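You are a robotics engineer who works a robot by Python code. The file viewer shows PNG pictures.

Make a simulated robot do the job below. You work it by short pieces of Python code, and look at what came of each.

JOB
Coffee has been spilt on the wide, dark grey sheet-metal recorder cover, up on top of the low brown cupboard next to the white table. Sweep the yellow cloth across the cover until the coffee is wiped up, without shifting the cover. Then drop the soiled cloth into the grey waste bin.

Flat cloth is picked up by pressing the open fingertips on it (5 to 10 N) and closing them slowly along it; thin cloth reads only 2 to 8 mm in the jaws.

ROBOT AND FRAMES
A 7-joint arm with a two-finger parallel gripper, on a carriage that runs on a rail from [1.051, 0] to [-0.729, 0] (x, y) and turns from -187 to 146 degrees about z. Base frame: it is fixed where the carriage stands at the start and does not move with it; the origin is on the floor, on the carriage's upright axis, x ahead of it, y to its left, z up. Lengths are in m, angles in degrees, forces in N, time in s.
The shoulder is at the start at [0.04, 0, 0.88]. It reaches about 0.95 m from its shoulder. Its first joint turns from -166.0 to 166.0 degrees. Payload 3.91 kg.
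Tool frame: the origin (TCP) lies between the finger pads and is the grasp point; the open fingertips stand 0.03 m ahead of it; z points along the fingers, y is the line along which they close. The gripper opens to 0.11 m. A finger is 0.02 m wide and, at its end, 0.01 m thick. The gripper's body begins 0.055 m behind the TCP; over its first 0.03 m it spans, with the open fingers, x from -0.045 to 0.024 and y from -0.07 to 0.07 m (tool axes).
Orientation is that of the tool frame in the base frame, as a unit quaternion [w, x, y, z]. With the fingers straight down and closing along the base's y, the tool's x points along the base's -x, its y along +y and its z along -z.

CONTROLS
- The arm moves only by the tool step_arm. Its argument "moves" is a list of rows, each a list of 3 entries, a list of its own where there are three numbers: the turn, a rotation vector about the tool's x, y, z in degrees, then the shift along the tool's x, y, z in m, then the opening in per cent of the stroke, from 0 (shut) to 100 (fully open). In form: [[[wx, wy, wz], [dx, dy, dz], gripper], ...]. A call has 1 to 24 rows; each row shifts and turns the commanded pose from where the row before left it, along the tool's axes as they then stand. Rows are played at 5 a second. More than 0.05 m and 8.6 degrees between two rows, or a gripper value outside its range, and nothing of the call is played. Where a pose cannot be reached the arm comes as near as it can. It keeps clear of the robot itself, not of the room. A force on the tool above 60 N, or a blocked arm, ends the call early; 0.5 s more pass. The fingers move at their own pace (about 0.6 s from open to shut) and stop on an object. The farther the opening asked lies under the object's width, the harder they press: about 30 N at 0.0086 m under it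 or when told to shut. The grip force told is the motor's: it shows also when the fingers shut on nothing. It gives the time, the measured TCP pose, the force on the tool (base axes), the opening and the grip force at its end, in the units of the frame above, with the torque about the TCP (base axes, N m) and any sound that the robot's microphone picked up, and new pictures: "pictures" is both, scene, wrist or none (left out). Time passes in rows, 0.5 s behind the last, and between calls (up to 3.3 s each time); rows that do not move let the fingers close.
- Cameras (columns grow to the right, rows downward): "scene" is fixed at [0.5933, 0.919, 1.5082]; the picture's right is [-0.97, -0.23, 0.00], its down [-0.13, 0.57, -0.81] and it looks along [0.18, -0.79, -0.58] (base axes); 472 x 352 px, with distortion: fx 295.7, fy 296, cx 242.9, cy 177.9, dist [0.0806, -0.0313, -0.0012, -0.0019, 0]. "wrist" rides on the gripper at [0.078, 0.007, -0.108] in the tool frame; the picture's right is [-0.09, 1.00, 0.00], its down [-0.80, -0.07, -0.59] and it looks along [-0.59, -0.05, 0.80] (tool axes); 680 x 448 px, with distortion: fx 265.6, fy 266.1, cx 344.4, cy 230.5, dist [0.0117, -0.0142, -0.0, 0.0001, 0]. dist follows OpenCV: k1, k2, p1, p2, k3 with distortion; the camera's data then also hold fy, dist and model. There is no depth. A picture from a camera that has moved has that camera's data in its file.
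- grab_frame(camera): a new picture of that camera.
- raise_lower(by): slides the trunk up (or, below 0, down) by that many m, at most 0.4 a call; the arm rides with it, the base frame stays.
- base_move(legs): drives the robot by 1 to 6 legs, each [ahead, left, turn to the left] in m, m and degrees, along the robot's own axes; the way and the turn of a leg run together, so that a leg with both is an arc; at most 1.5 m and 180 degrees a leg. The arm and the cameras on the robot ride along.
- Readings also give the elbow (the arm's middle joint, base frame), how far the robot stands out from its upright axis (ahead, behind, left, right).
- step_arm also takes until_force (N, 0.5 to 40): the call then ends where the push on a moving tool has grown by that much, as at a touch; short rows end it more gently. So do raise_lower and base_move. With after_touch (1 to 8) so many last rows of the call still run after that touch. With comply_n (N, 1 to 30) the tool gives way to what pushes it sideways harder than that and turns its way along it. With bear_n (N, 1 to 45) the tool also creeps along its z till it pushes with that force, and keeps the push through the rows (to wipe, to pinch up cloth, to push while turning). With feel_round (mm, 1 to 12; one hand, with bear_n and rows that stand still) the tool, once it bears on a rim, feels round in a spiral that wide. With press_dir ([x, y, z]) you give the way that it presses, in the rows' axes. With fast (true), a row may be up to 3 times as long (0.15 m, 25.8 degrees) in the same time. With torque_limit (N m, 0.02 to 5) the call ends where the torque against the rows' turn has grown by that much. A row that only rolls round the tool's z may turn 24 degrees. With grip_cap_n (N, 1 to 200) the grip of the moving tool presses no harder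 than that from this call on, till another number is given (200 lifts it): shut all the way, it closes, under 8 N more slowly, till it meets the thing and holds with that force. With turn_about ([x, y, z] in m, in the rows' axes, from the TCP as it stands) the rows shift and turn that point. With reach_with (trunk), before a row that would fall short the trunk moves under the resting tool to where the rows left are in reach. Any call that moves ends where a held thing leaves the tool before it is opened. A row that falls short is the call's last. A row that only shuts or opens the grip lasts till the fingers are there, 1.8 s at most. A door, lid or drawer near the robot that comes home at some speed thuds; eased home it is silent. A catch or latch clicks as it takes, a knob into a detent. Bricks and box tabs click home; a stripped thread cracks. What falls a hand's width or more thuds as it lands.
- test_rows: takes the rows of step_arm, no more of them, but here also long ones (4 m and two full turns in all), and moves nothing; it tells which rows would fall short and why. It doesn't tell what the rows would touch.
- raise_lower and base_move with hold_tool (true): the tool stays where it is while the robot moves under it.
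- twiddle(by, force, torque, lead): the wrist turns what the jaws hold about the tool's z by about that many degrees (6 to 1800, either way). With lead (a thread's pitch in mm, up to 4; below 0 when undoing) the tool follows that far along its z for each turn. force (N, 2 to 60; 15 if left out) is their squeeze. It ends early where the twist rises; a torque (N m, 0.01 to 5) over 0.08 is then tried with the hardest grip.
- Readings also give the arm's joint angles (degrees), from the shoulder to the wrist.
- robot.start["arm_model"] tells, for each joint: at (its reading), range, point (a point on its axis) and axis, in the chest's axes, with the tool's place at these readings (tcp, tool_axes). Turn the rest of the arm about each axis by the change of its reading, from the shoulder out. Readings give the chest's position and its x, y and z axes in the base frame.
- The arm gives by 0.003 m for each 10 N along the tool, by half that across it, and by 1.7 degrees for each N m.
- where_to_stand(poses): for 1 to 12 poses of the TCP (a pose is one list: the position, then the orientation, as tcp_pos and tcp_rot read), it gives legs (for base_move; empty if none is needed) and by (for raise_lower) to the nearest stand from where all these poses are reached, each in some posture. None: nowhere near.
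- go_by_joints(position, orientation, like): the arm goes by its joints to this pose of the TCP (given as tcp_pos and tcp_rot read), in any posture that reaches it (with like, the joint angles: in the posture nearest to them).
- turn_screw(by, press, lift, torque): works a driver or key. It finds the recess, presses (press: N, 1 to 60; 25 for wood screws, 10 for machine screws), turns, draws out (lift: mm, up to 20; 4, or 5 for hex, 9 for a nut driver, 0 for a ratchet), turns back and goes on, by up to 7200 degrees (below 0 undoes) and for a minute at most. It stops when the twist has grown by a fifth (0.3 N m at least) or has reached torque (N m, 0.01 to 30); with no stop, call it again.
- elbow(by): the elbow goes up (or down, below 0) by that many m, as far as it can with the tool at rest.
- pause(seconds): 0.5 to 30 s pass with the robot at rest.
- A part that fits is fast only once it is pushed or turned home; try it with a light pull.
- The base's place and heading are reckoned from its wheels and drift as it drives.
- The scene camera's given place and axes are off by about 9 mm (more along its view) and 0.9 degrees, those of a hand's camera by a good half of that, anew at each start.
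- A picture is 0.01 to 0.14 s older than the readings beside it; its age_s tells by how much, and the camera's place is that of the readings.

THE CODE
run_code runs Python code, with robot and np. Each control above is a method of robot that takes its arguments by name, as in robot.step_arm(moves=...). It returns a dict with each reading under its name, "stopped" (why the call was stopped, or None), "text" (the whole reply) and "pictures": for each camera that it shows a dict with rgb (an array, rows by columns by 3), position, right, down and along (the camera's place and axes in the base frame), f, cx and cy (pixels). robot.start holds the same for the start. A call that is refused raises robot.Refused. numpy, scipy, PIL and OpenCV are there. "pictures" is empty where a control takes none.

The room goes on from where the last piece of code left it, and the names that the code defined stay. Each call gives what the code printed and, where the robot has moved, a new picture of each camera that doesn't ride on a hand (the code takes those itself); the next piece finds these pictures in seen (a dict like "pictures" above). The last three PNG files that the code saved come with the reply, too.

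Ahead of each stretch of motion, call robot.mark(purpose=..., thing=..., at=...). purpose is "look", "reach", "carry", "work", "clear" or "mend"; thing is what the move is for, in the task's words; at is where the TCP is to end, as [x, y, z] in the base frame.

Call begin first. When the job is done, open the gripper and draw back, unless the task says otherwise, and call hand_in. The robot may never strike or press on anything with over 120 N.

Request:
begin()

```text
The code runs in /workdir/runs/start0.
time_s: 0.0
tcp_pos: [0.4069, 0.0261, 1.1168]
tcp_rot: [0.0, -0.001, 1.0, 0.001]
contact_force: [0.0, -0.7, 0.2]
wrist_torque: [0.02, -0.01, -0.05]
finger_gap: 0.1102
grasp_force: 0.0
joint angles: [-8.2, -4.1, -3.8, 90.4, -0.3, 93.7, 4.4]
elbow: [0.0523, -0.0013, 1.265]
trunk travel left (down, up): [-0.325, 0.265]
robot x, y, heading: [0.0019, 0.0005, 0.2]
stands out: [1.261, 0.939, 0.22, 0.209]
chest position: [-0.0001, 0.0005, 0.8807]
chest axes: [[1.0, 0.0, 0.0], [0.0, 1.0, 0.0], [0.0, 0.0, 1.0]]
at 0 s; pictures: scene
```

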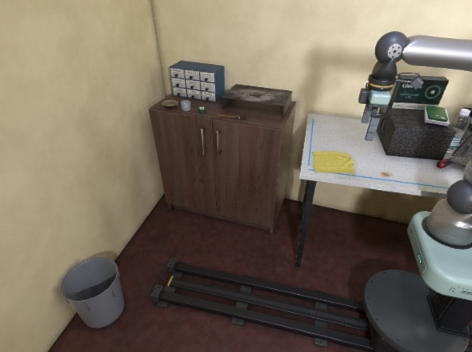

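```python
import numpy as np, cv2
from PIL import Image
print({k:v for k,v in robot.start.items() if k not in('pictures',)})
s=robot.grab_frame(camera='scene')
w=robot.grab_frame(camera='wrist')
S=s['pictures']['scene'];W=w['pictures']['wrist']
print({k:v for k,v in S.items() if k!='rgb'})
print({k:v for k,v in W.items() if k!='rgb'})
Image.fromarray(S['rgb']).resize((472*3,352*3),Image.LANCZOS).save('s.png')
Image.fromarray(W['rgb']).resize((680*2,448*2),Image.LANCZOS).save('w.png')
Image.fromarray(S['rgb'][50:200,140:380]).resize((240*6,150*6),Image.BICUBIC).save('sc.png')
```

```text
{'stopped': None, 'text': 'time_s: 0.0\ntcp_pos: [0.4069, 0.0261, 1.1168]\ntcp_rot: [0.0, -0.001, 1.0, 0.001]\ncontact_force: [0.0, -0.7, 0.2]\nwrist_torque: [0.02, -0.01, -0.05]\nfinger_gap: 0.1102\ngrasp_force: 0.0\njoint angles: [-8.2, -4.1, -3.8, 90.4, -0.3, 93.7, 4.4]\nelbow: [0.0523, -0.0013, 1.265]\ntrunk travel left (down, up): [-0.325, 0.265]\nrobot x, y, heading: [0.0019, 0.0005, 0.2]\nstands out: [1.261, 0.939, 0.22, 0.209]\nchest position: [-0.0001, 0.0005, 0.8807]\nchest axes: [[1.0, 0.0, 0.0], [0.0, 1.0, 0.0], [0.0, 0.0, 1.0]]', 'time_s': 0.0, 'tcp_pos': [0.4069, 0.0261, 1.1168], 'tcp_rot': [0.0, -0.001, 1.0, 0.001], 'contact_force': [0.0, -0.7, 0.2], 'wrist_torque': [0.02, -0.01, -0.05], 'finger_gap': 0.1102, 'grasp_force': 0.0, 'joint angles': [-8.2, -4.1, -3.8, 90.4, -0.3, 93.7, 4.4], 'elbow': [0.0523, -0.0013, 1.265], 'trunk travel left (down, up)': [-0.325, 0.265], 'robot x, y, heading': [0.0019, 0.0005, 0.2], 'stands out': [1.261, 0.939, 0.22, 0.209], 'chest position': [-0.0001, 0.0005, 0.8807], 'chest axes': [[1.0, 0.0, 0.0], [0.0, 1.0, 0.0], [0.0, 0.0, 1.0]], 'arm_model': {'at': [-8.18, -4.11, -3.76, 90.39, -0.28, 93.71, 4.41], 'range': [[-164.0, 164.0], [-84.0, 118.0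], [-147.0, 147.0], [2.0, 147.0], [-164.0, 164.0], [-115.0, 115.0], [-172.0, 172.0]], 'point': [[0.04, 0.0, -0.16], [0.04, 0.0, 0.0], [0.0319, -0.0012, 0.1137], [0.0506, -0.001, 0.3817], [0.1628, 0.0075, 0.4269], [0.4064, 0.0263, 0.4427], [0.4064, 0.0263, 0.3727]], 'axis': [[0.0, 0.0, -1.0], [-0.1424, 0.9898, 0.0], [-0.0709, -0.0102, 0.9974], [-0.0773, 0.997, 0.0047], [0.9949, 0.0768, 0.0647], [-0.077, 0.997, -0.0001], [0.0, -0.0001, -1.0]], 'slides': [False, False, False, False, False, False, False], 'tcp': [0.4064, 0.0263, 0.2377], 'tool_axes': [[-1.0, -0.0001, 0.0], [-0.0001, 1.0, -0.0001], [0.0, -0.0001, -1.0]]}}
{'position': array([0.5933, 0.919 , 1.5082]), 'right': array([-0.9741, -0.226 ,  0.    ]), 'down': array([-0.1318,  0.5682, -0.8123]), 'along': array([ 0.1836, -0.7912, -0.5833]), 'f': 295.7, 'cx': 242.9, 'cy': 177.9, 'fy': 296.0, 'dist': array([ 0.0806, -0.0313, -0.0012, -0.0019,  0.    ]), 'model': 'radial', 'age_s': 0.073}
{'position': array([0.3275, 0.0339, 1.2257]), 'right': array([ 8.790e-02,  9.961e-01, -5.000e-04]), 'down': array([ 0.8011, -0.0704,  0.5944]), 'along': array([ 0.5921, -0.0526, -0.8042]), 'f': 265.6, 'cx': 344.4, 'cy': 230.5, 'fy': 266.1, 'dist': array([ 0.0117, -0.0142, -0.    ,  0.0001,  0.    ]), 'model': 'radial', 'age_s': 0.08}
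at 0 s; pictures: s.png, w.png, sc.png
```

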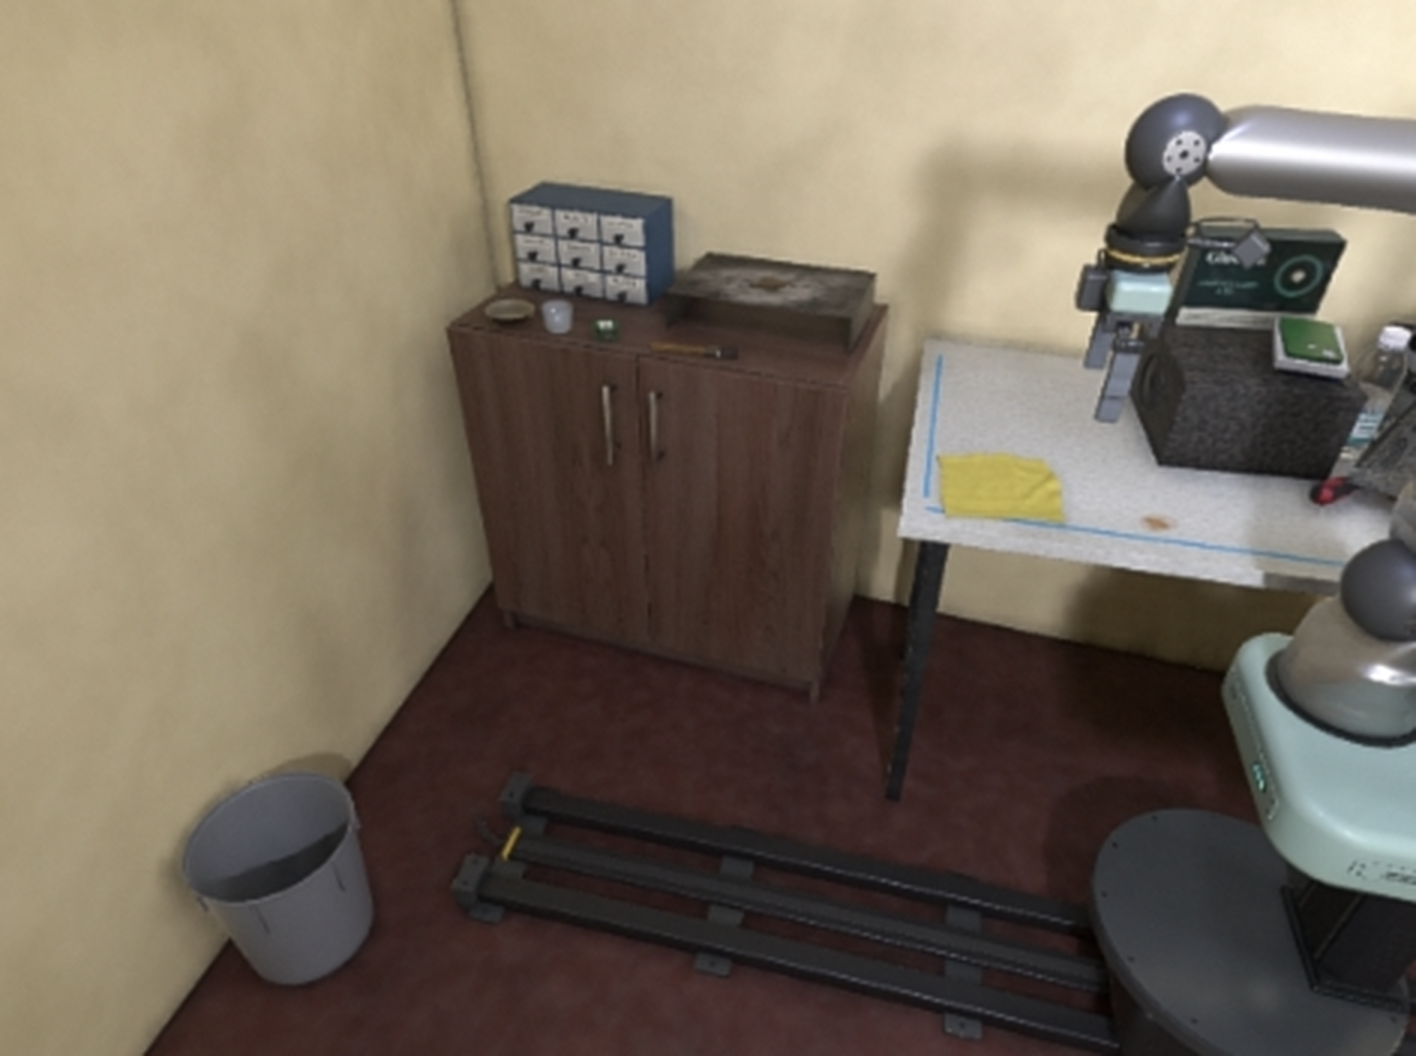

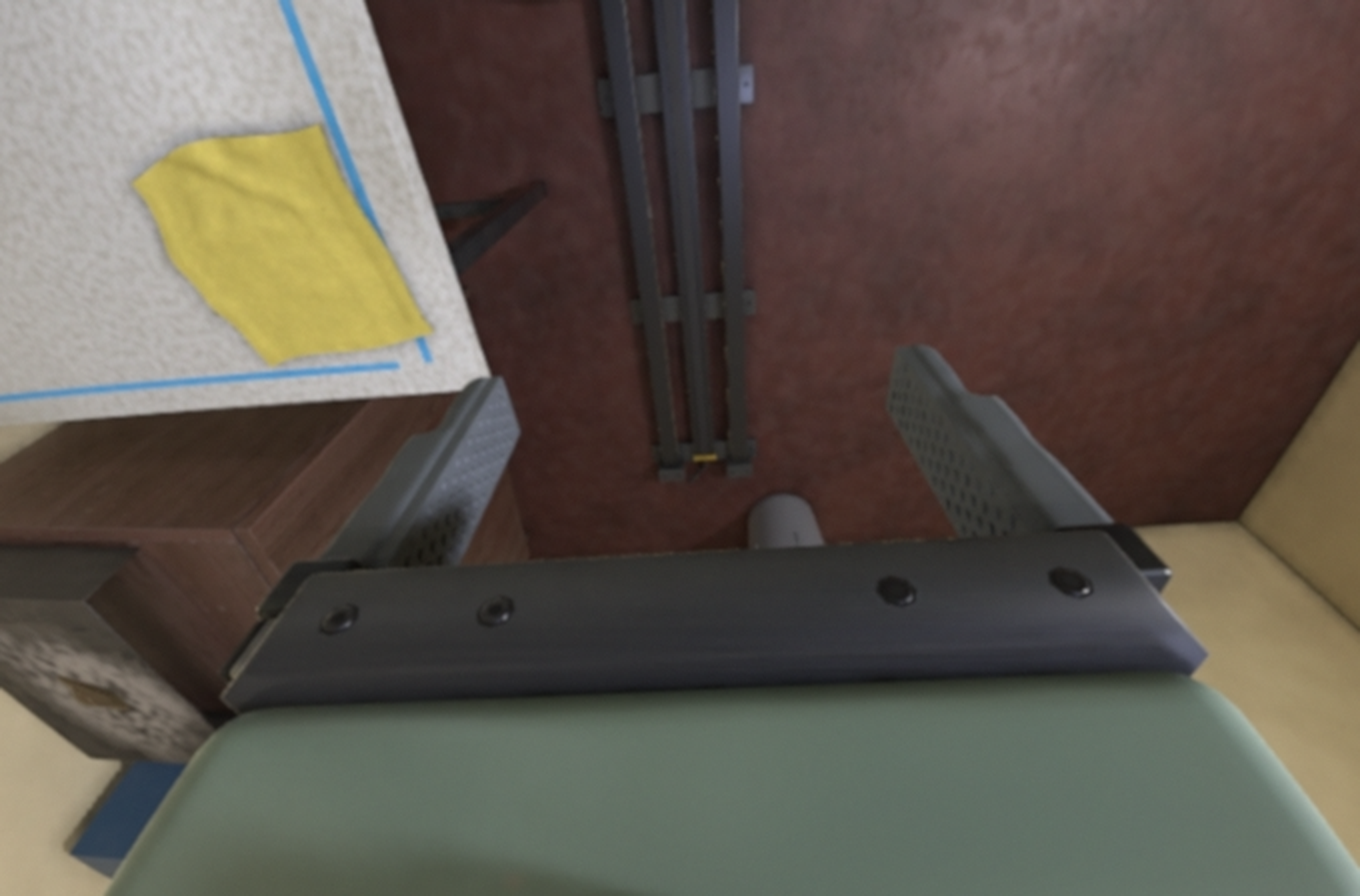

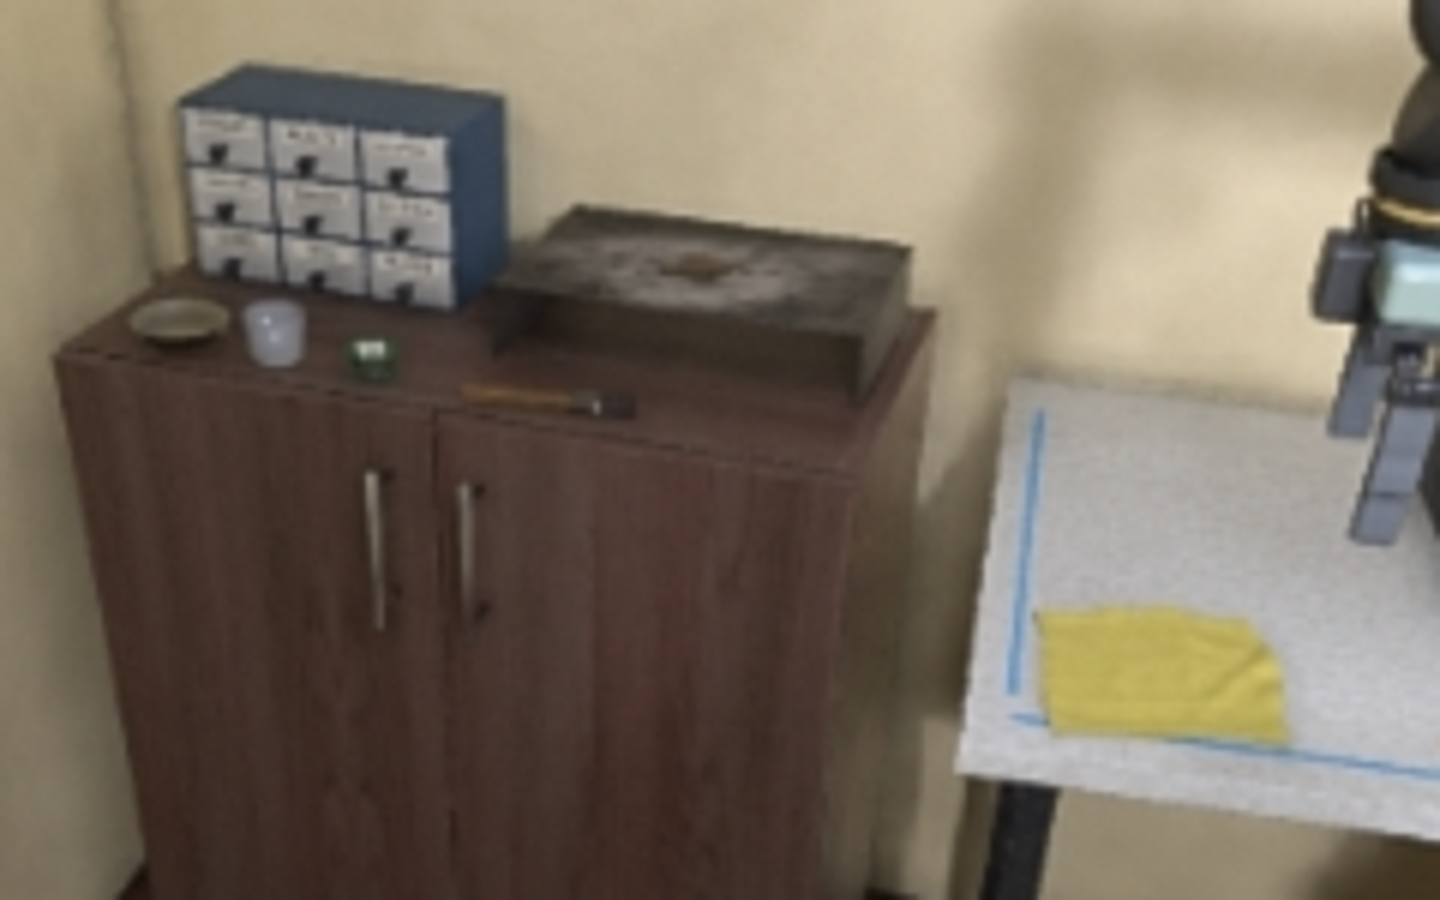

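```python
from scipy.spatial.transform import Rotation as Rot
def ray(C,u,v):
    K=np.array([[C['f'],0,C['cx']],[0,C.get('fy',C['f']),C['cy']],[0,0,1]])
    p=cv2.undistortPoints(np.array([[[u,v]]],float),K,np.array(C['dist'],float))[0,0]
    d=p[0]*np.array(C['right'])+p[1]*np.array(C['down'])+np.array(C['along'])
    return np.array(C['position']),d/np.linalg.norm(d)
def tri(*obs):
    A=np.zeros((3,3));b=np.zeros(3);rs=[]
    for C,u,v in obs:
        o,d=ray(C,u,v);M=np.eye(3)-np.outer(d,d);A+=M;b+=M@o;rs.append((o,M))
    p=np.linalg.solve(A,b)
    return p.round(4),[round(float(np.linalg.norm(M@(p-o))),4) for o,M in rs]
def onz(C,u,v,z):
    o,d=ray(C,u,v);return (o+d*(z-o[2])/d[2]).round(4)
def proj(C,P):
    P=np.atleast_2d(P)-np.array(C['position'])
    R=np.array([C['right'],C['down'],C['along']])
    K=np.array([[C['f'],0,C['cx']],[0,C.get('fy',C['f']),C['cy']],[0,0,1]])
    return cv2.projectPoints((P@R.T).astype(float),np.zeros(3),np.zeros(3),K,np.array(C['dist'],float))[0][:,0]
sc=lambda X,Y:(S,140+(X+.5)/6-.5,50+(Y+.5)/6-.5)
s3=lambda X,Y:(S,(X+.5)/3-.5,(Y+.5)/3-.5)
w2=lambda X,Y:(W,(X+.5)/2-.5,(Y+.5)/2-.5)
for n,a,b in [('A',(1052,733),(430,333)),('B',(1035,612),(272,365)),('C',(1250,620),(135,183)),('D',(1292,743),(322,125)),('tape',(1013,693),(398,366)),('tape2',(1012,717),(428,361)),('covtop',(865,337),(90,600)),('covbot',(858,400),(137,548)),('coffee',(697,266),(92,692)),('cup',(850,470),(243,532)),('covfarback',(578,205),(92,755))]:
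    print(n,tri(sc(*a),w2(*b)))
print('rail yellow',tri(s3(511,843),w2(705,458)))
print('leg',tri(s3(893,798),w2(543,187)))
Image.fromarray(W['rgb'][240:448,0:200]).resize((200*6,208*6),Image.BICUBIC).save('wc.png')
Image.fromarray(S['rgb'][240:345,45:150]).resize((105*8,105*8),Image.BICUBIC).save('sb.png')
Image.fromarray(S['rgb'][75:130,210:305]).resize((95*14,55*14),Image.BICUBIC).save('sc.png')
```

```text
A (array([ 0.5192, -0.2403,  0.7366]), [0.008, 0.008])
B (array([ 0.5393, -0.4157,  0.7367]), [0.0095, 0.0095])
C (array([ 0.3672, -0.4308,  0.7453]), [0.0086, 0.0086])
D (array([ 0.3456, -0.2526,  0.7478]), [0.009, 0.009])
tape (array([ 0.5507, -0.2861,  0.7378]), [0.0087, 0.0087])
tape2 (array([ 0.5492, -0.2549,  0.7358]), [0.009, 0.009])
covtop (array([ 0.7249, -0.6484,  0.8686]), [0.008, 0.008])
covbot (array([ 0.7245, -0.6577,  0.798 ]), [0.0133, 0.0133])
coffee (array([ 0.915 , -0.8167,  0.8579]), [0.0096, 0.0096])
cup (array([ 0.7133, -0.5177,  0.7947]), [0.0129, 0.0129])
covfarback (array([ 1.0714, -0.943 ,  0.8655]), [0.0108, 0.0108])
rail yellow (array([ 1.2263, -0.006 ,  0.0183]), [0.0157, 0.0157])
leg (array([ 0.5161, -0.2928, -0.    ]), [0.0174, 0.0174])
at 0 s; pictures: wc.png, sb.png, sc.png
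```

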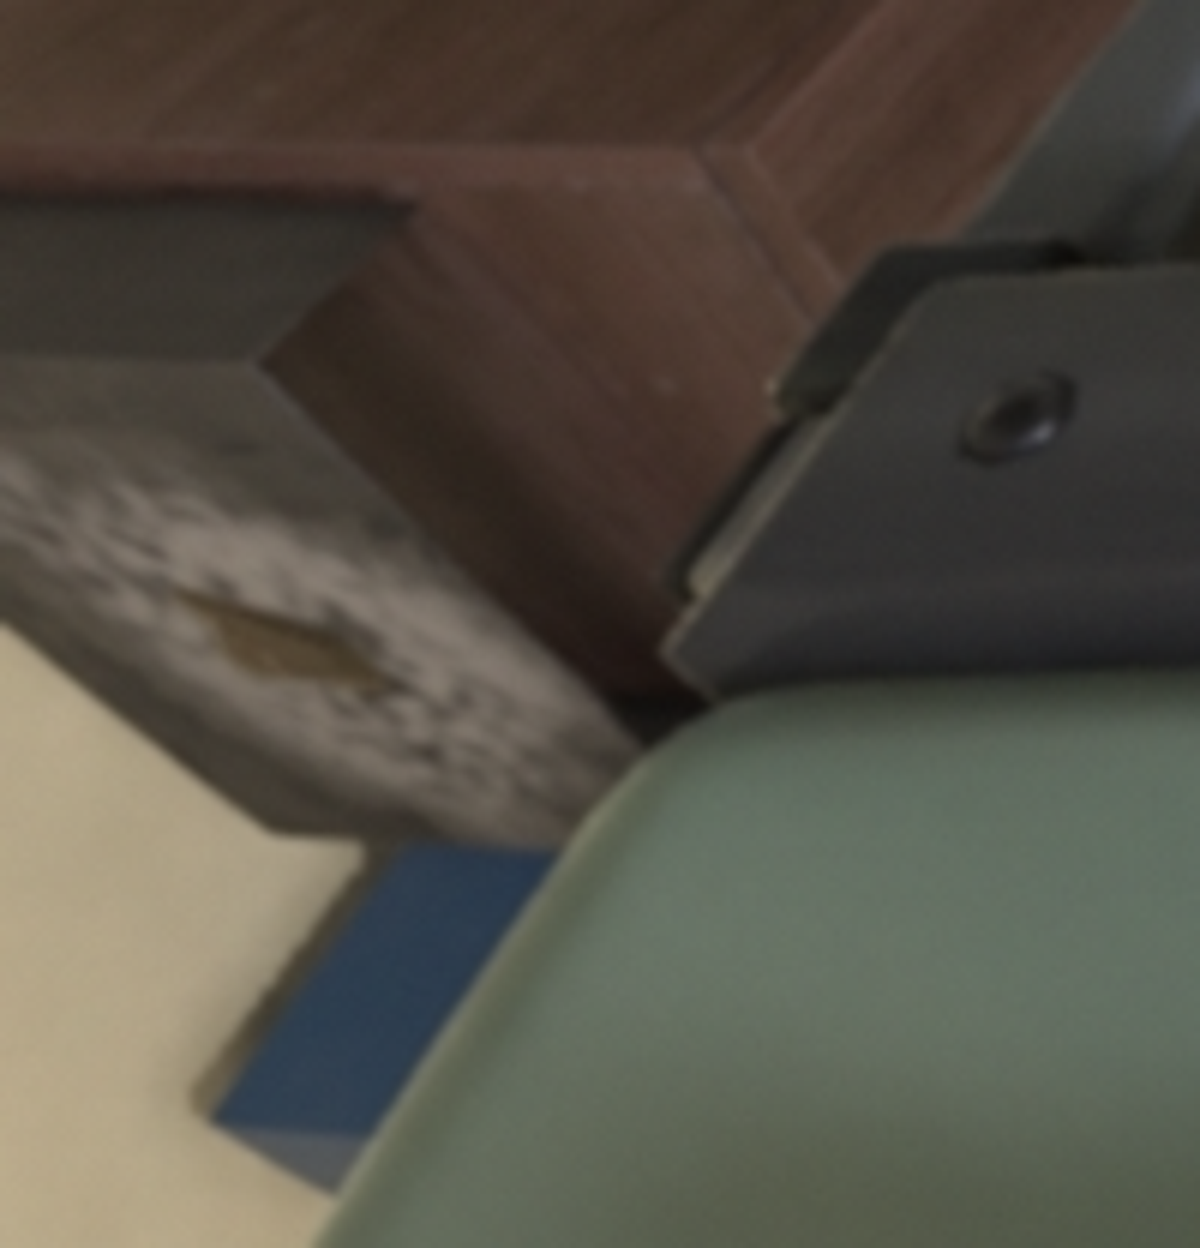

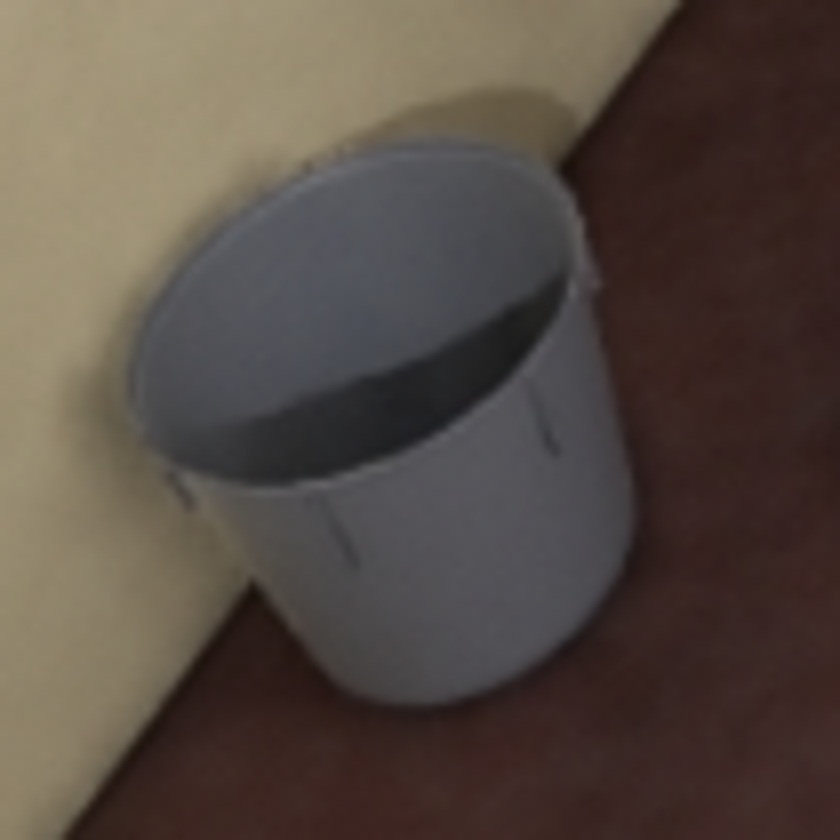

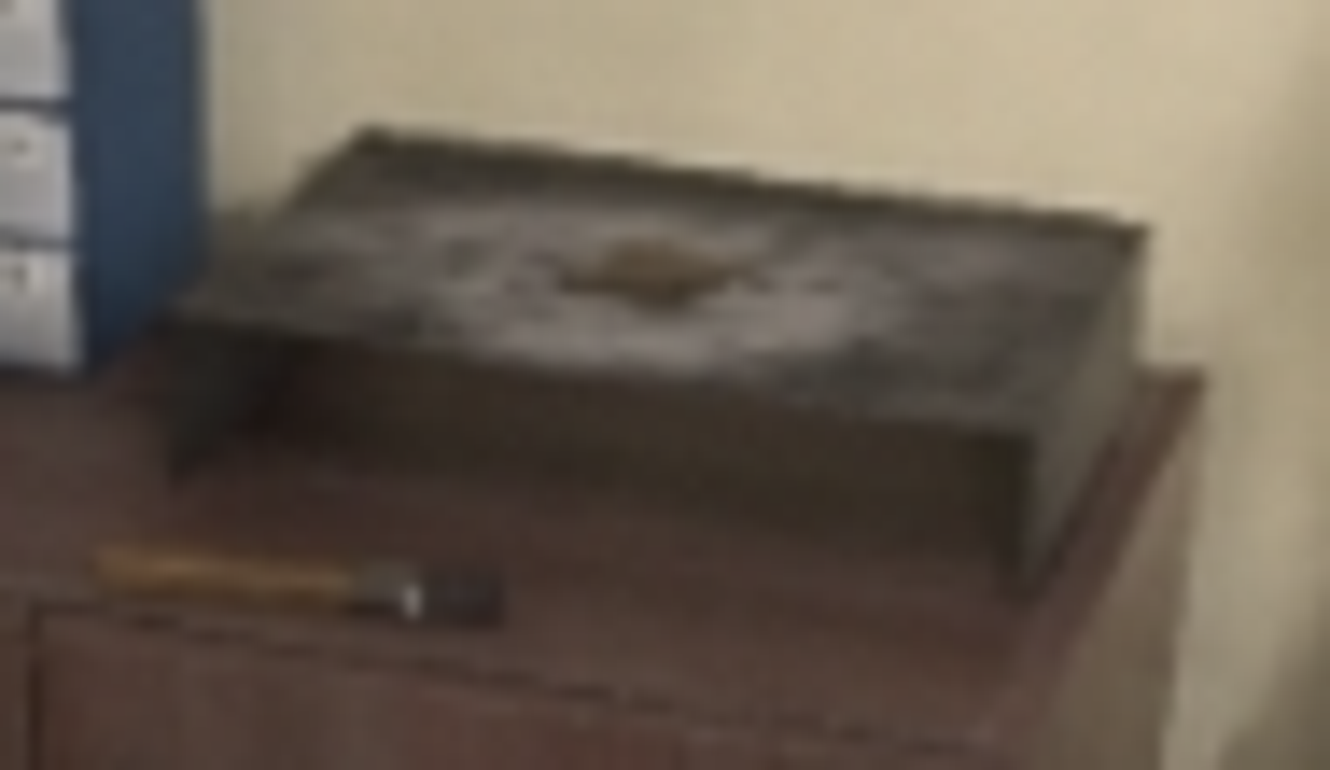

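```python
from scipy.optimize import least_squares
def adj(C,p):
    R=Rot.from_rotvec(p[:3]);D=dict(C)
    for k in('right','down','along'):D[k]=R.apply(C[k])
    D['position']=np.array(C['position'])+p[3:6];return D
pairs=[(sc(1052,733),w2(430,333)),(sc(1035,612),w2(272,365)),(sc(1292,743),w2(322,125)),(sc(1013,693),w2(398,366)),(sc(1012,717),w2(428,361)),(sc(865,337),w2(88,600)),(sc(697,266),w2(92,695)),(sc(578,205),w2(92,757)),(s3(511,843),w2(705,458)),(s3(893,798),w2(543,187))]
tips=[([0.4069,0.0261+0.06,1.0868],sc(1373,541)),([0.4069,0.0261-0.06,1.0868],sc(1349,434))]
print(proj(S,[t[0] for t in tips]),[t[1][1:] for t in tips])
P0=np.array([tri(a,b)[0] for a,b in pairs])
def res(x):
    S2=adj(S,x[:6]);W2=adj(W,x[6:12]);P=x[12:].reshape(-1,3)
    r=[x[:3]/np.radians(.55),x[3:6]/.006,x[6:9]/np.radians(.33),x[9:12]/.0035]
    r.append(((proj(S2,P)-np.array([a[1:] for a,b in pairs]))/.7).ravel())
    r.append(((proj(W2,P)-np.array([b[1:] for a,b in pairs]))/1.).ravel())
    r.append(((proj(S2,[t[0] for t in tips])-np.array([t[1][1:] for t in tips]))/.8).ravel())
    r.append([P[8,1]/.003,P[9,2]/.008,(P[3,2]-P[4,2])/.001,(P[5,2]-P[6,2])/.002,(P[5,2]-P[7,2])/.002])
    return np.concatenate(r)
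o=least_squares(res,np.r_[np.zeros(12),P0.ravel()])
print(o.cost,np.degrees(o.x[:3]),o.x[3:6],np.degrees(o.x[6:9]),o.x[9:12]);print(o.x[12:].reshape(-1,3).round(3))
Sc=adj(S,o.x[:6]);Wc=adj(W,o.x[6:12])
print('cloth',[onz(Wc,*w2(*p)[1:],0.742) for p in[(430,333),(272,365),(135,183),(322,125)]])
print('table corner',onz(Sc,*sc(957,770)[1:],.74),onz(Sc,*sc(1012,378)[1:],.74),onz(Sc,*s3(1260,578)[1:],.74))
sb=lambda X,Y:(45+(X+.5)/8-.5,240+(Y+.5)/8-.5)
rim=[(130,385),(150,320),(230,215),(330,155),(420,137),(520,158),(578,230),(570,290),(520,370),(430,440),(330,483),(250,492),(165,460)]
bot=[(345,693),(420,708),(500,690),(580,630),(625,565),(636,520)]
def circ(P):
    A=np.c_[2*P[:,:2],np.ones(len(P))];c=np.linalg.lstsq(A,(P[:,:2]**2).sum(1),rcond=None)[0];r=np.sqrt(c[2]+c[0]**2+c[1]**2);return c[:2].round(3),round(r,3),np.std(np.linalg.norm(P[:,:2]-c[:2],axis=1)).round(4)
print('bottom',circ(np.array([onz(Sc,*sb(*p),0) for p in bot])))
for z in(.2,.24,.27,.3,.33):print(z,circ(np.array([onz(Sc,*sb(*p),z) for p in rim])))
print('wall x',onz(Sc,*sb(65,838),0),onz(Sc,*sb(685,2),0),'wall y',onz(Sc,*s3(880,603)[1:],0),onz(Sc,*s3(1200,667)[1:],0))
s14=lambda X,Y:(210+(X+.5)/14-.5,75+(Y+.5)/14-.5)
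print('cover',[onz(Sc,*s14(*p),.865) for p in[(165,315),(365,128),(1148,228),(1035,435)]])
print('stain',[onz(Sc,*s14(*p),.865) for p in[(555,280),(650,238),(750,272),(660,308)]])
def qt(yaw,tilt):
    R=Rot.from_euler('z',yaw,degrees=True)*Rot.from_euler('y',180-tilt,degrees=True);q=R.as_quat();return [q[3],q[0],q[1],q[2]]
for t in(0,20,30,35):
    print(t,robot.where_to_stand(poses=[[x,y,.895]+qt(-90,t) for x in(.83,1.0) for y in(-.74,-.84)])['text'])
```

```text
[[370.06204977 141.18100911]
 [366.03470768 123.56942196]] [(368.41666666666663, 139.75), (364.41666666666663, 121.91666666666667)]
2.8402644194702478 [ 0.25315547  0.62101885 -0.17559542] [ 0.00154777  0.00039018 -0.00123952] [-0.04454099 -0.33006285  0.11359111] [ 0.00219434 -0.00047982 -0.00018223]
[[ 5.160e-01 -2.350e-01  7.390e-01]
 [ 5.350e-01 -4.040e-01  7.420e-01]
 [ 3.430e-01 -2.510e-01  7.460e-01]
 [ 5.470e-01 -2.800e-01  7.400e-01]
 [ 5.450e-01 -2.480e-01  7.400e-01]
 [ 7.170e-01 -6.290e-01  8.740e-01]
 [ 8.950e-01 -7.730e-01  8.730e-01]
 [ 1.052e+00 -9.050e-01  8.740e-01]
 [ 1.216e+00  0.000e+00  2.600e-02]
 [ 5.110e-01 -2.890e-01 -1.000e-03]]
cloth [array([ 0.5154, -0.2332,  0.742 ]), array([ 0.5346, -0.4036,  0.742 ]), array([ 0.3659, -0.4287,  0.742 ]), array([ 0.343 , -0.2529,  0.742 ])]
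table corner [ 0.5817 -0.1669  0.74  ] [ 0.5783 -0.8845  0.74  ] [ 0.0982 -0.1808  0.74  ]
bottom (array([1.489, 0.216]), np.float64(0.098), np.float64(0.0007))
0.2 (array([1.541, 0.174]), np.float64(0.126), np.float64(0.0023))
0.24 (array([1.512, 0.196]), np.float64(0.122), np.float64(0.0022))
0.27 (array([1.49 , 0.213]), np.float64(0.119), np.float64(0.0022))
0.3 (array([1.469, 0.231]), np.float64(0.116), np.float64(0.0021))
0.33 (array([1.447, 0.248]), np.float64(0.114), np.float64(0.0021))
wall x [1.6184 0.4196 0.    ] [ 1.6113 -0.2466  0.    ] wall y [ 0.5931 -0.898   0.    ] [-0.1635 -0.8434  0.    ]
cover [array([ 1.0855, -0.6901,  0.865 ]), array([ 1.0606, -0.9342,  0.865 ]), array([ 0.6974, -0.8929,  0.865 ]), array([ 0.7187, -0.6531,  0.865 ])]
stain [array([ 0.9366, -0.77  ,  0.865 ]), array([ 0.9068, -0.8288,  0.865 ]), array([ 0.8577, -0.7996,  0.865 ]), array([ 0.8873, -0.7496,  0.865 ])]
0 legs: None
by: None
20 legs: None
by: None
30 legs: [[0.8997, 0.0003, 0.0], [0.0, 0.0, -90.0]]
by: 0.2
35 legs: [[0.8997, 0.0003, 0.0], [0.0, 0.0, -60.0]]
by: 0.2
at 0 s; pictures: scene
```

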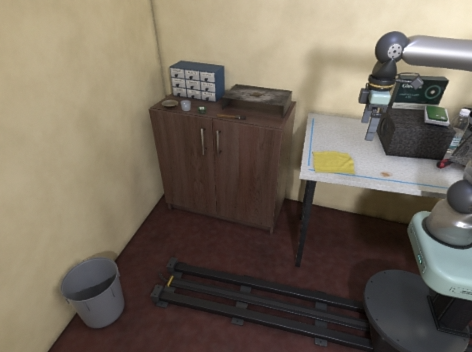

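```python
from scipy.spatial.transform import Slerp
def RQ(q):return Rot.from_quat([q[1],q[2],q[3],q[0]])
def RY(yaw,tilt=0):return Rot.from_euler('z',yaw,degrees=True)*Rot.from_euler('y',180-tilt,degrees=True)
last=robot.start
def pose():return np.array(last['tcp_pos'],float),RQ(last['tcp_rot'])
def rows_from(p,R,poses,g):
    out=[]
    for i,(p2,R2) in enumerate(poses):
        gi=g[i] if hasattr(g,'__len__') else g
        out.append([np.degrees((R.inv()*R2).as_rotvec()).round(4).tolist(),R.inv().apply(np.array(p2)-p).round(5).tolist(),float(gi)])
        p,R=np.array(p2),R2
    return out
def curve(ctrl,R0,R1,n=None,vmax=.042,wmax=7.):
    ctrl=np.array(ctrl,float);t=np.linspace(0,1,400);P=np.repeat(ctrl[None],400,0)
    while P.shape[1]>1:P=P[:,:-1]*(1-t)[:,None,None]+P[:,1:]*t[:,None,None]
    P=P[:,0];L=np.r_[0,np.cumsum(np.linalg.norm(np.diff(P,axis=0),axis=1))]
    ang=np.degrees((R0.inv()*R1).magnitude());sl=Slerp([0,1],Rot.concatenate([R0,R1]))
    def prof(n):
        v=np.minimum(1,np.minimum(np.arange(n)+.7,n-np.arange(n)-.3)/2.5);return np.cumsum(v)/v.sum(),1/v.sum()*v.max()
    if n is None:
        n=2
        while prof(n)[1]*L[-1]>vmax or prof(n)[1]*ang>wmax:n+=1
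    s=np.clip(prof(n)[0],0,1)
    return [(np.array([np.interp(a*L[-1],L,P[:,k]) for k in range(3)]),sl(a)) for a in s]
def step(rows,**k):
    global last
    last=robot.step_arm(moves=rows,**k);print(last['text']);return last
def save(C,n,k=2):Image.fromarray(C['rgb']).resize((C['rgb'].shape[1]*k,C['rgb'].shape[0]*k),Image.BICUBIC).save(n)
p,R=pose()
goal=np.array([0.44,-0.33,0.795])
path=curve([p,[0.44,-0.30,1.02],goal],R,RY(-40))
rows=rows_from(p,R,path,100);print(len(rows));print(robot.test_rows(moves=rows)['text'])
robot.mark(purpose='reach',thing='yellow cloth',at=[0.44,-0.33,0.772])
r=step(rows,pictures='wrist');W1=r['pictures']['wrist'];save(W1,'w.png')
```

```text
15
every row is in reach
time_s: 3.4
tcp_pos: [0.4382, -0.3297, 0.7962]
tcp_rot: [-0.001, 0.342, 0.94, -0.004]
contact_force: [0.3, 0.4, 0.6]
wrist_torque: [-0.02, -0.01, -0.02]
finger_gap: 0.1102
grasp_force: 0.0
joint angles: [21.2, 30.0, -24.0, 100.6, 14.3, 52.4, -11.0]
elbow: [0.2393, -0.0927, 1.1898]
joints allow a turn about the tool's z of: [220.0, -220.0]
trunk travel left (down, up): [-0.325, 0.265]
robot x, y, heading: [0.0019, 0.0005, 0.2]
stands out: [1.262, 0.939, 0.22, 0.391]
chest position: [-0.0001, 0.0005, 0.8807]
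chest axes: [[1.0, 0.0, 0.0], [0.0, 1.0, 0.0], [0.0, 0.0, 1.0]]
at 3 s; pictures: scene, w.png
```

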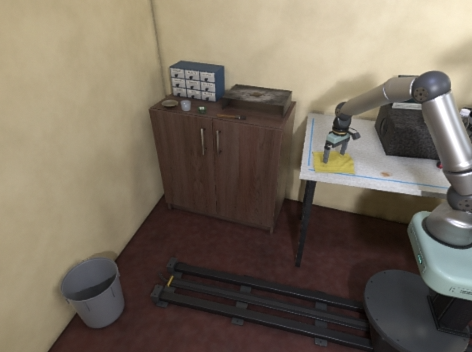

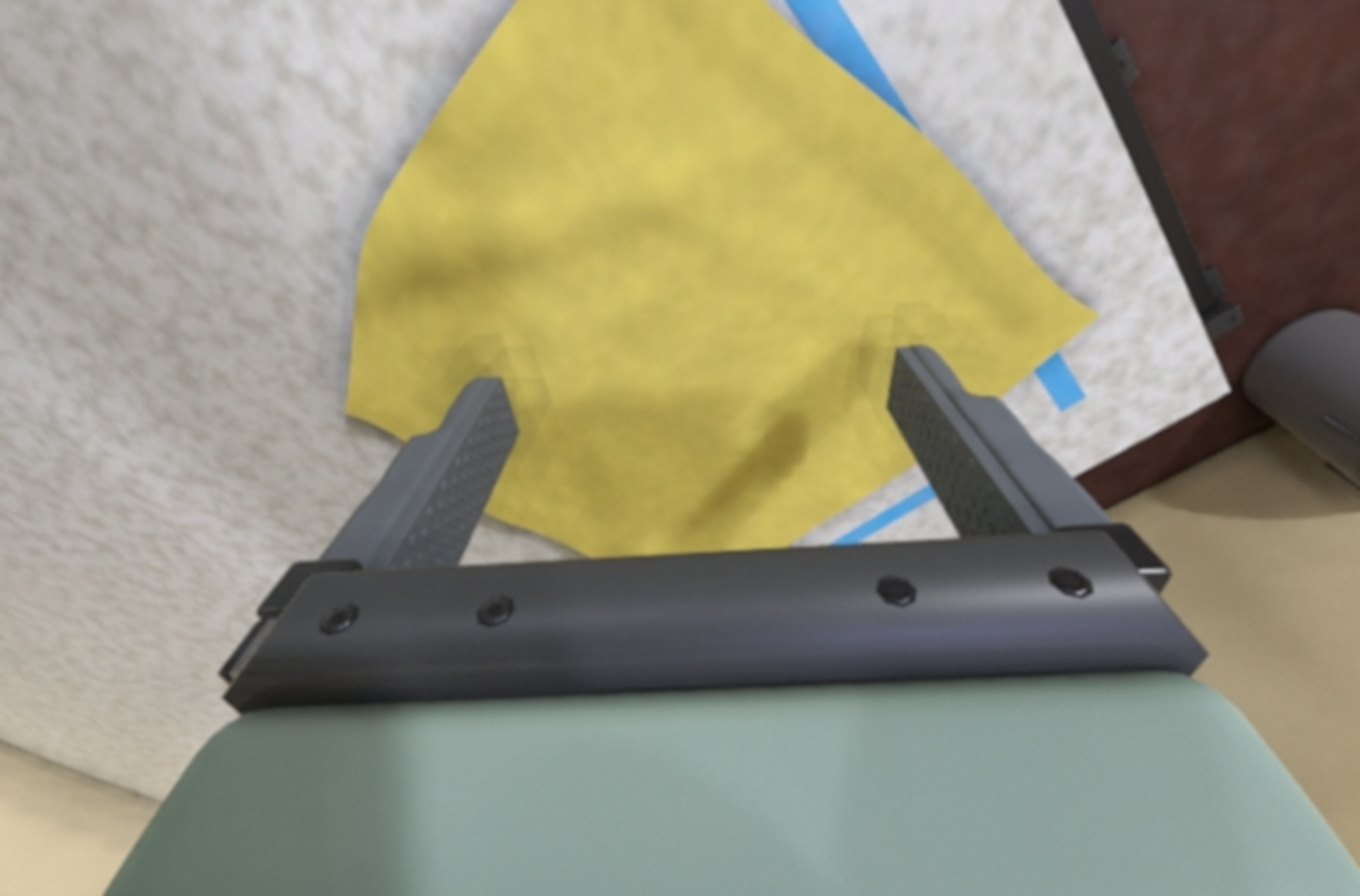

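```python
print(tri(w2(430,333),(W1,1097/2,316/2)),tri(w2(135,183),(W1,347/2,413/2)),tri(w2(428,361),(W1,1072/2,403/2)))
robot.mark(purpose='reach',thing='yellow cloth',at=[0.44,-0.33,0.772])
r=step([[[0,0,0],[0,0,0.005],100]]*3+[[[0,0,0],[0,0,0.003],100]]*8,until_force=4,pictures='wrist');save(r['pictures']['wrist'],'w.png')
```

```text
(array([ 0.5084, -0.2294,  0.7491]), [0.0017, 0.0017]) (array([ 0.3622, -0.4587,  0.7109]), [0.001, 0.001]) (array([ 0.5386, -0.2457,  0.7435]), [0.0018, 0.0018])
time_s: 5.5
tcp_pos: [0.4392, -0.3308, 0.7725]
tcp_rot: [0.002, 0.342, 0.94, -0.002]
contact_force: [-0.7, 0.8, 2.0]
wrist_torque: [0.02, -0.02, 0.04]
finger_gap: 0.1102
grasp_force: 0.1
joint angles: [22.1, 32.0, -23.0, 101.3, 15.5, 49.6, -12.1]
elbow: [0.2478, -0.0999, 1.1814]
joints allow a turn about the tool's z of: [220.0, -220.0]
trunk travel left (down, up): [-0.325, 0.265]
robot x, y, heading: [0.0019, 0.0005, 0.2]
stands out: [1.261, 0.939, 0.22, 0.392]
chest position: [-0.0001, 0.0006, 0.8807]
chest axes: [[1.0, 0.0, 0.0001], [0.0, 1.0, -0.0001], [-0.0001, 0.0001, 1.0]]
stopped in row 8: the force on the tool changed by as much as was asked; the commanded pose now lies on the row's line, as far along as the tool got
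at 6 s; pictures: scene, w.png
```

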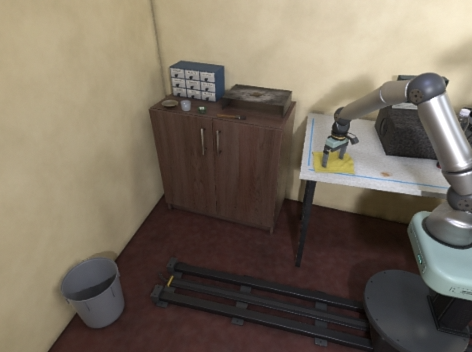

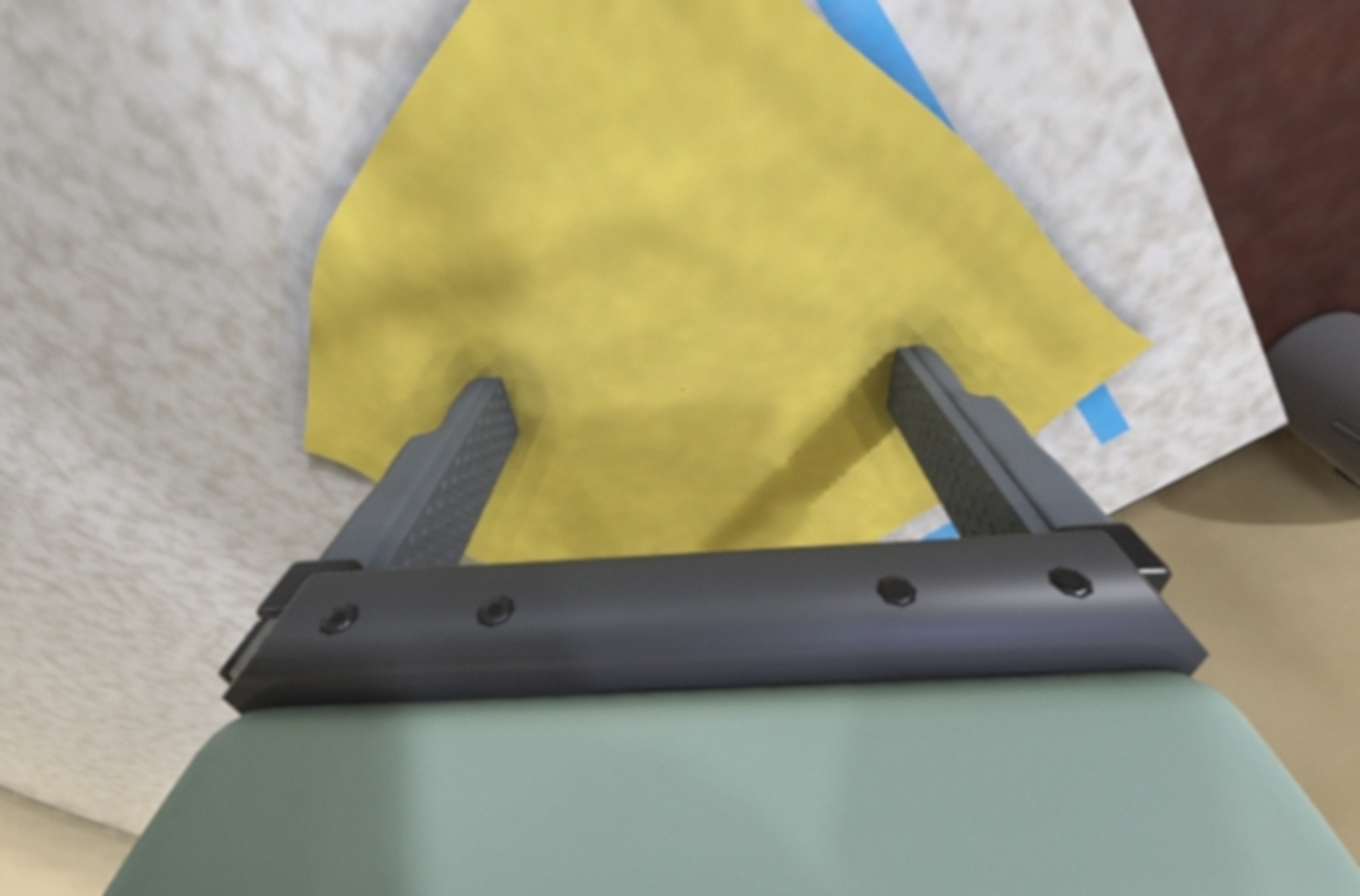

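```python
robot.mark(purpose='reach',thing='yellow cloth',at=[0.439,-0.331,0.771])
g=[100,100,100]+list(np.linspace(93,0,15))+[0,0]
r=step([[[0,0,0],[0,0,0],float(x)] for x in g],bear_n=7,pictures='wrist');save(r['pictures']['wrist'],'w.png')
```

```text
time_s: 29.2
tcp_pos: [0.4416, -0.3311, 0.7727]
tcp_rot: [0.002, 0.342, 0.94, 0.0]
contact_force: [-0.4, -0.2, 7.9]
mean force: [-0.25, 0.34, 7.11]
wrist_torque: [-0.02, 0.0, 0.01]
finger_gap: 0.0082
grasp_force: 4.0
joint angles: [22.4, 32.1, -22.8, 101.4, 15.7, 49.3, -12.4]
elbow: [0.249, -0.0984, 1.1807]
joints allow a turn about the tool's z of: [220.0, -220.0]
trunk travel left (down, up): [-0.325, 0.265]
robot x, y, heading: [0.0019, 0.0005, 0.2]
stands out: [1.261, 0.939, 0.22, 0.39]
chest position: [-0.0003, 0.0007, 0.8807]
chest axes: [[1.0, 0.0, 0.0003], [0.0, 1.0, -0.0002], [-0.0003, 0.0002, 1.0]]
at 29 s; pictures: scene, w.png
```

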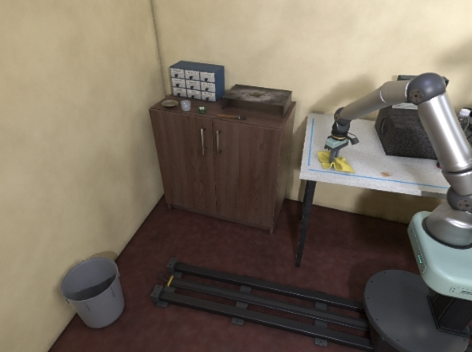

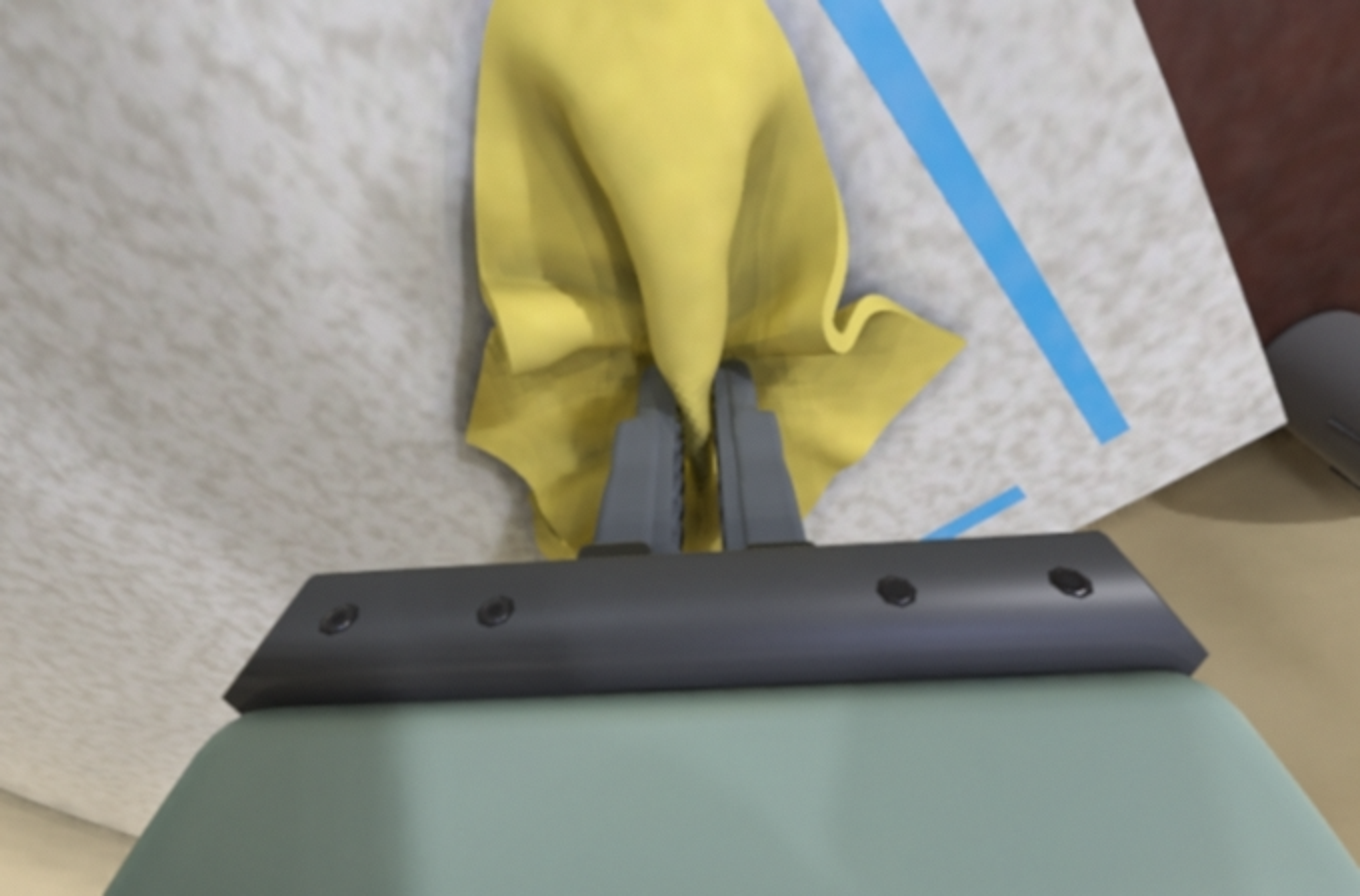

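```python
robot.mark(purpose='carry',thing='yellow cloth',at=[0.44,-0.33,1.04])
r=step([[[0,0,0],[0,0,-d],0] for d in(0.001,0.004,0.01,0.02,0.02,0.015)],pictures='wrist');save(r['pictures']['wrist'],'w.png')
if r['finger_gap']>0.0015 and r['grasp_force']>10 and not r['stopped']:
    last=robot.raise_lower(by=0.2);print(last['text'])
    W2=robot.grab_frame(camera='wrist')['pictures']['wrist'];save(W2,'w2.png')
    S2=robot.grab_frame(camera='scene')['pictures']['scene'];save(S2,'s.png',3)
```

```text
time_s: 31.0
tcp_pos: [0.4385, -0.3304, 0.8408]
tcp_rot: [-0.001, 0.341, 0.94, -0.004]
contact_force: [0.1, -0.2, 0.0]
wrist_torque: [0.02, -0.03, -0.02]
finger_gap: 0.0052
grasp_force: 27.9
joint angles: [20.7, 26.7, -24.6, 97.8, 12.3, 58.2, -9.6]
elbow: [0.2233, -0.0836, 1.2054]
joints allow a turn about the tool's z of: [220.0, -220.0]
trunk travel left (down, up): [-0.325, 0.265]
robot x, y, heading: [0.0019, 0.0005, 0.2]
stands out: [1.261, 0.939, 0.22, 0.388]
chest position: [-0.0001, 0.0005, 0.8807]
chest axes: [[1.0, 0.0, 0.0], [0.0, 1.0, 0.0], [0.0, 0.0, 1.0]]
time_s: 35.0
tcp_pos: [0.4395, -0.3298, 1.0409]
tcp_rot: [-0.001, 0.341, 0.94, -0.004]
contact_force: [0.0, -0.6, 0.8]
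wrist_torque: [0.0, -0.01, -0.04]
finger_gap: 0.0052
grasp_force: 28.1
joint angles: [20.9, 26.5, -24.4, 97.6, 12.1, 58.5, -9.4]
elbow: [0.2206, -0.0865, 1.4008]
trunk travel left (down, up): [-0.525, 0.065]
robot x, y, heading: [0.0019, 0.0005, 0.2]
stands out: [1.261, 0.939, 0.22, 0.388]
chest position: [0.0006, 0.0005, 1.0773]
chest axes: [[1.0, 0.0, 0.0001], [0.0, 1.0, 0.0], [-0.0001, 0.0, 1.0]]
at 35 s; pictures: scene, w.png, w2.png, s.png
```

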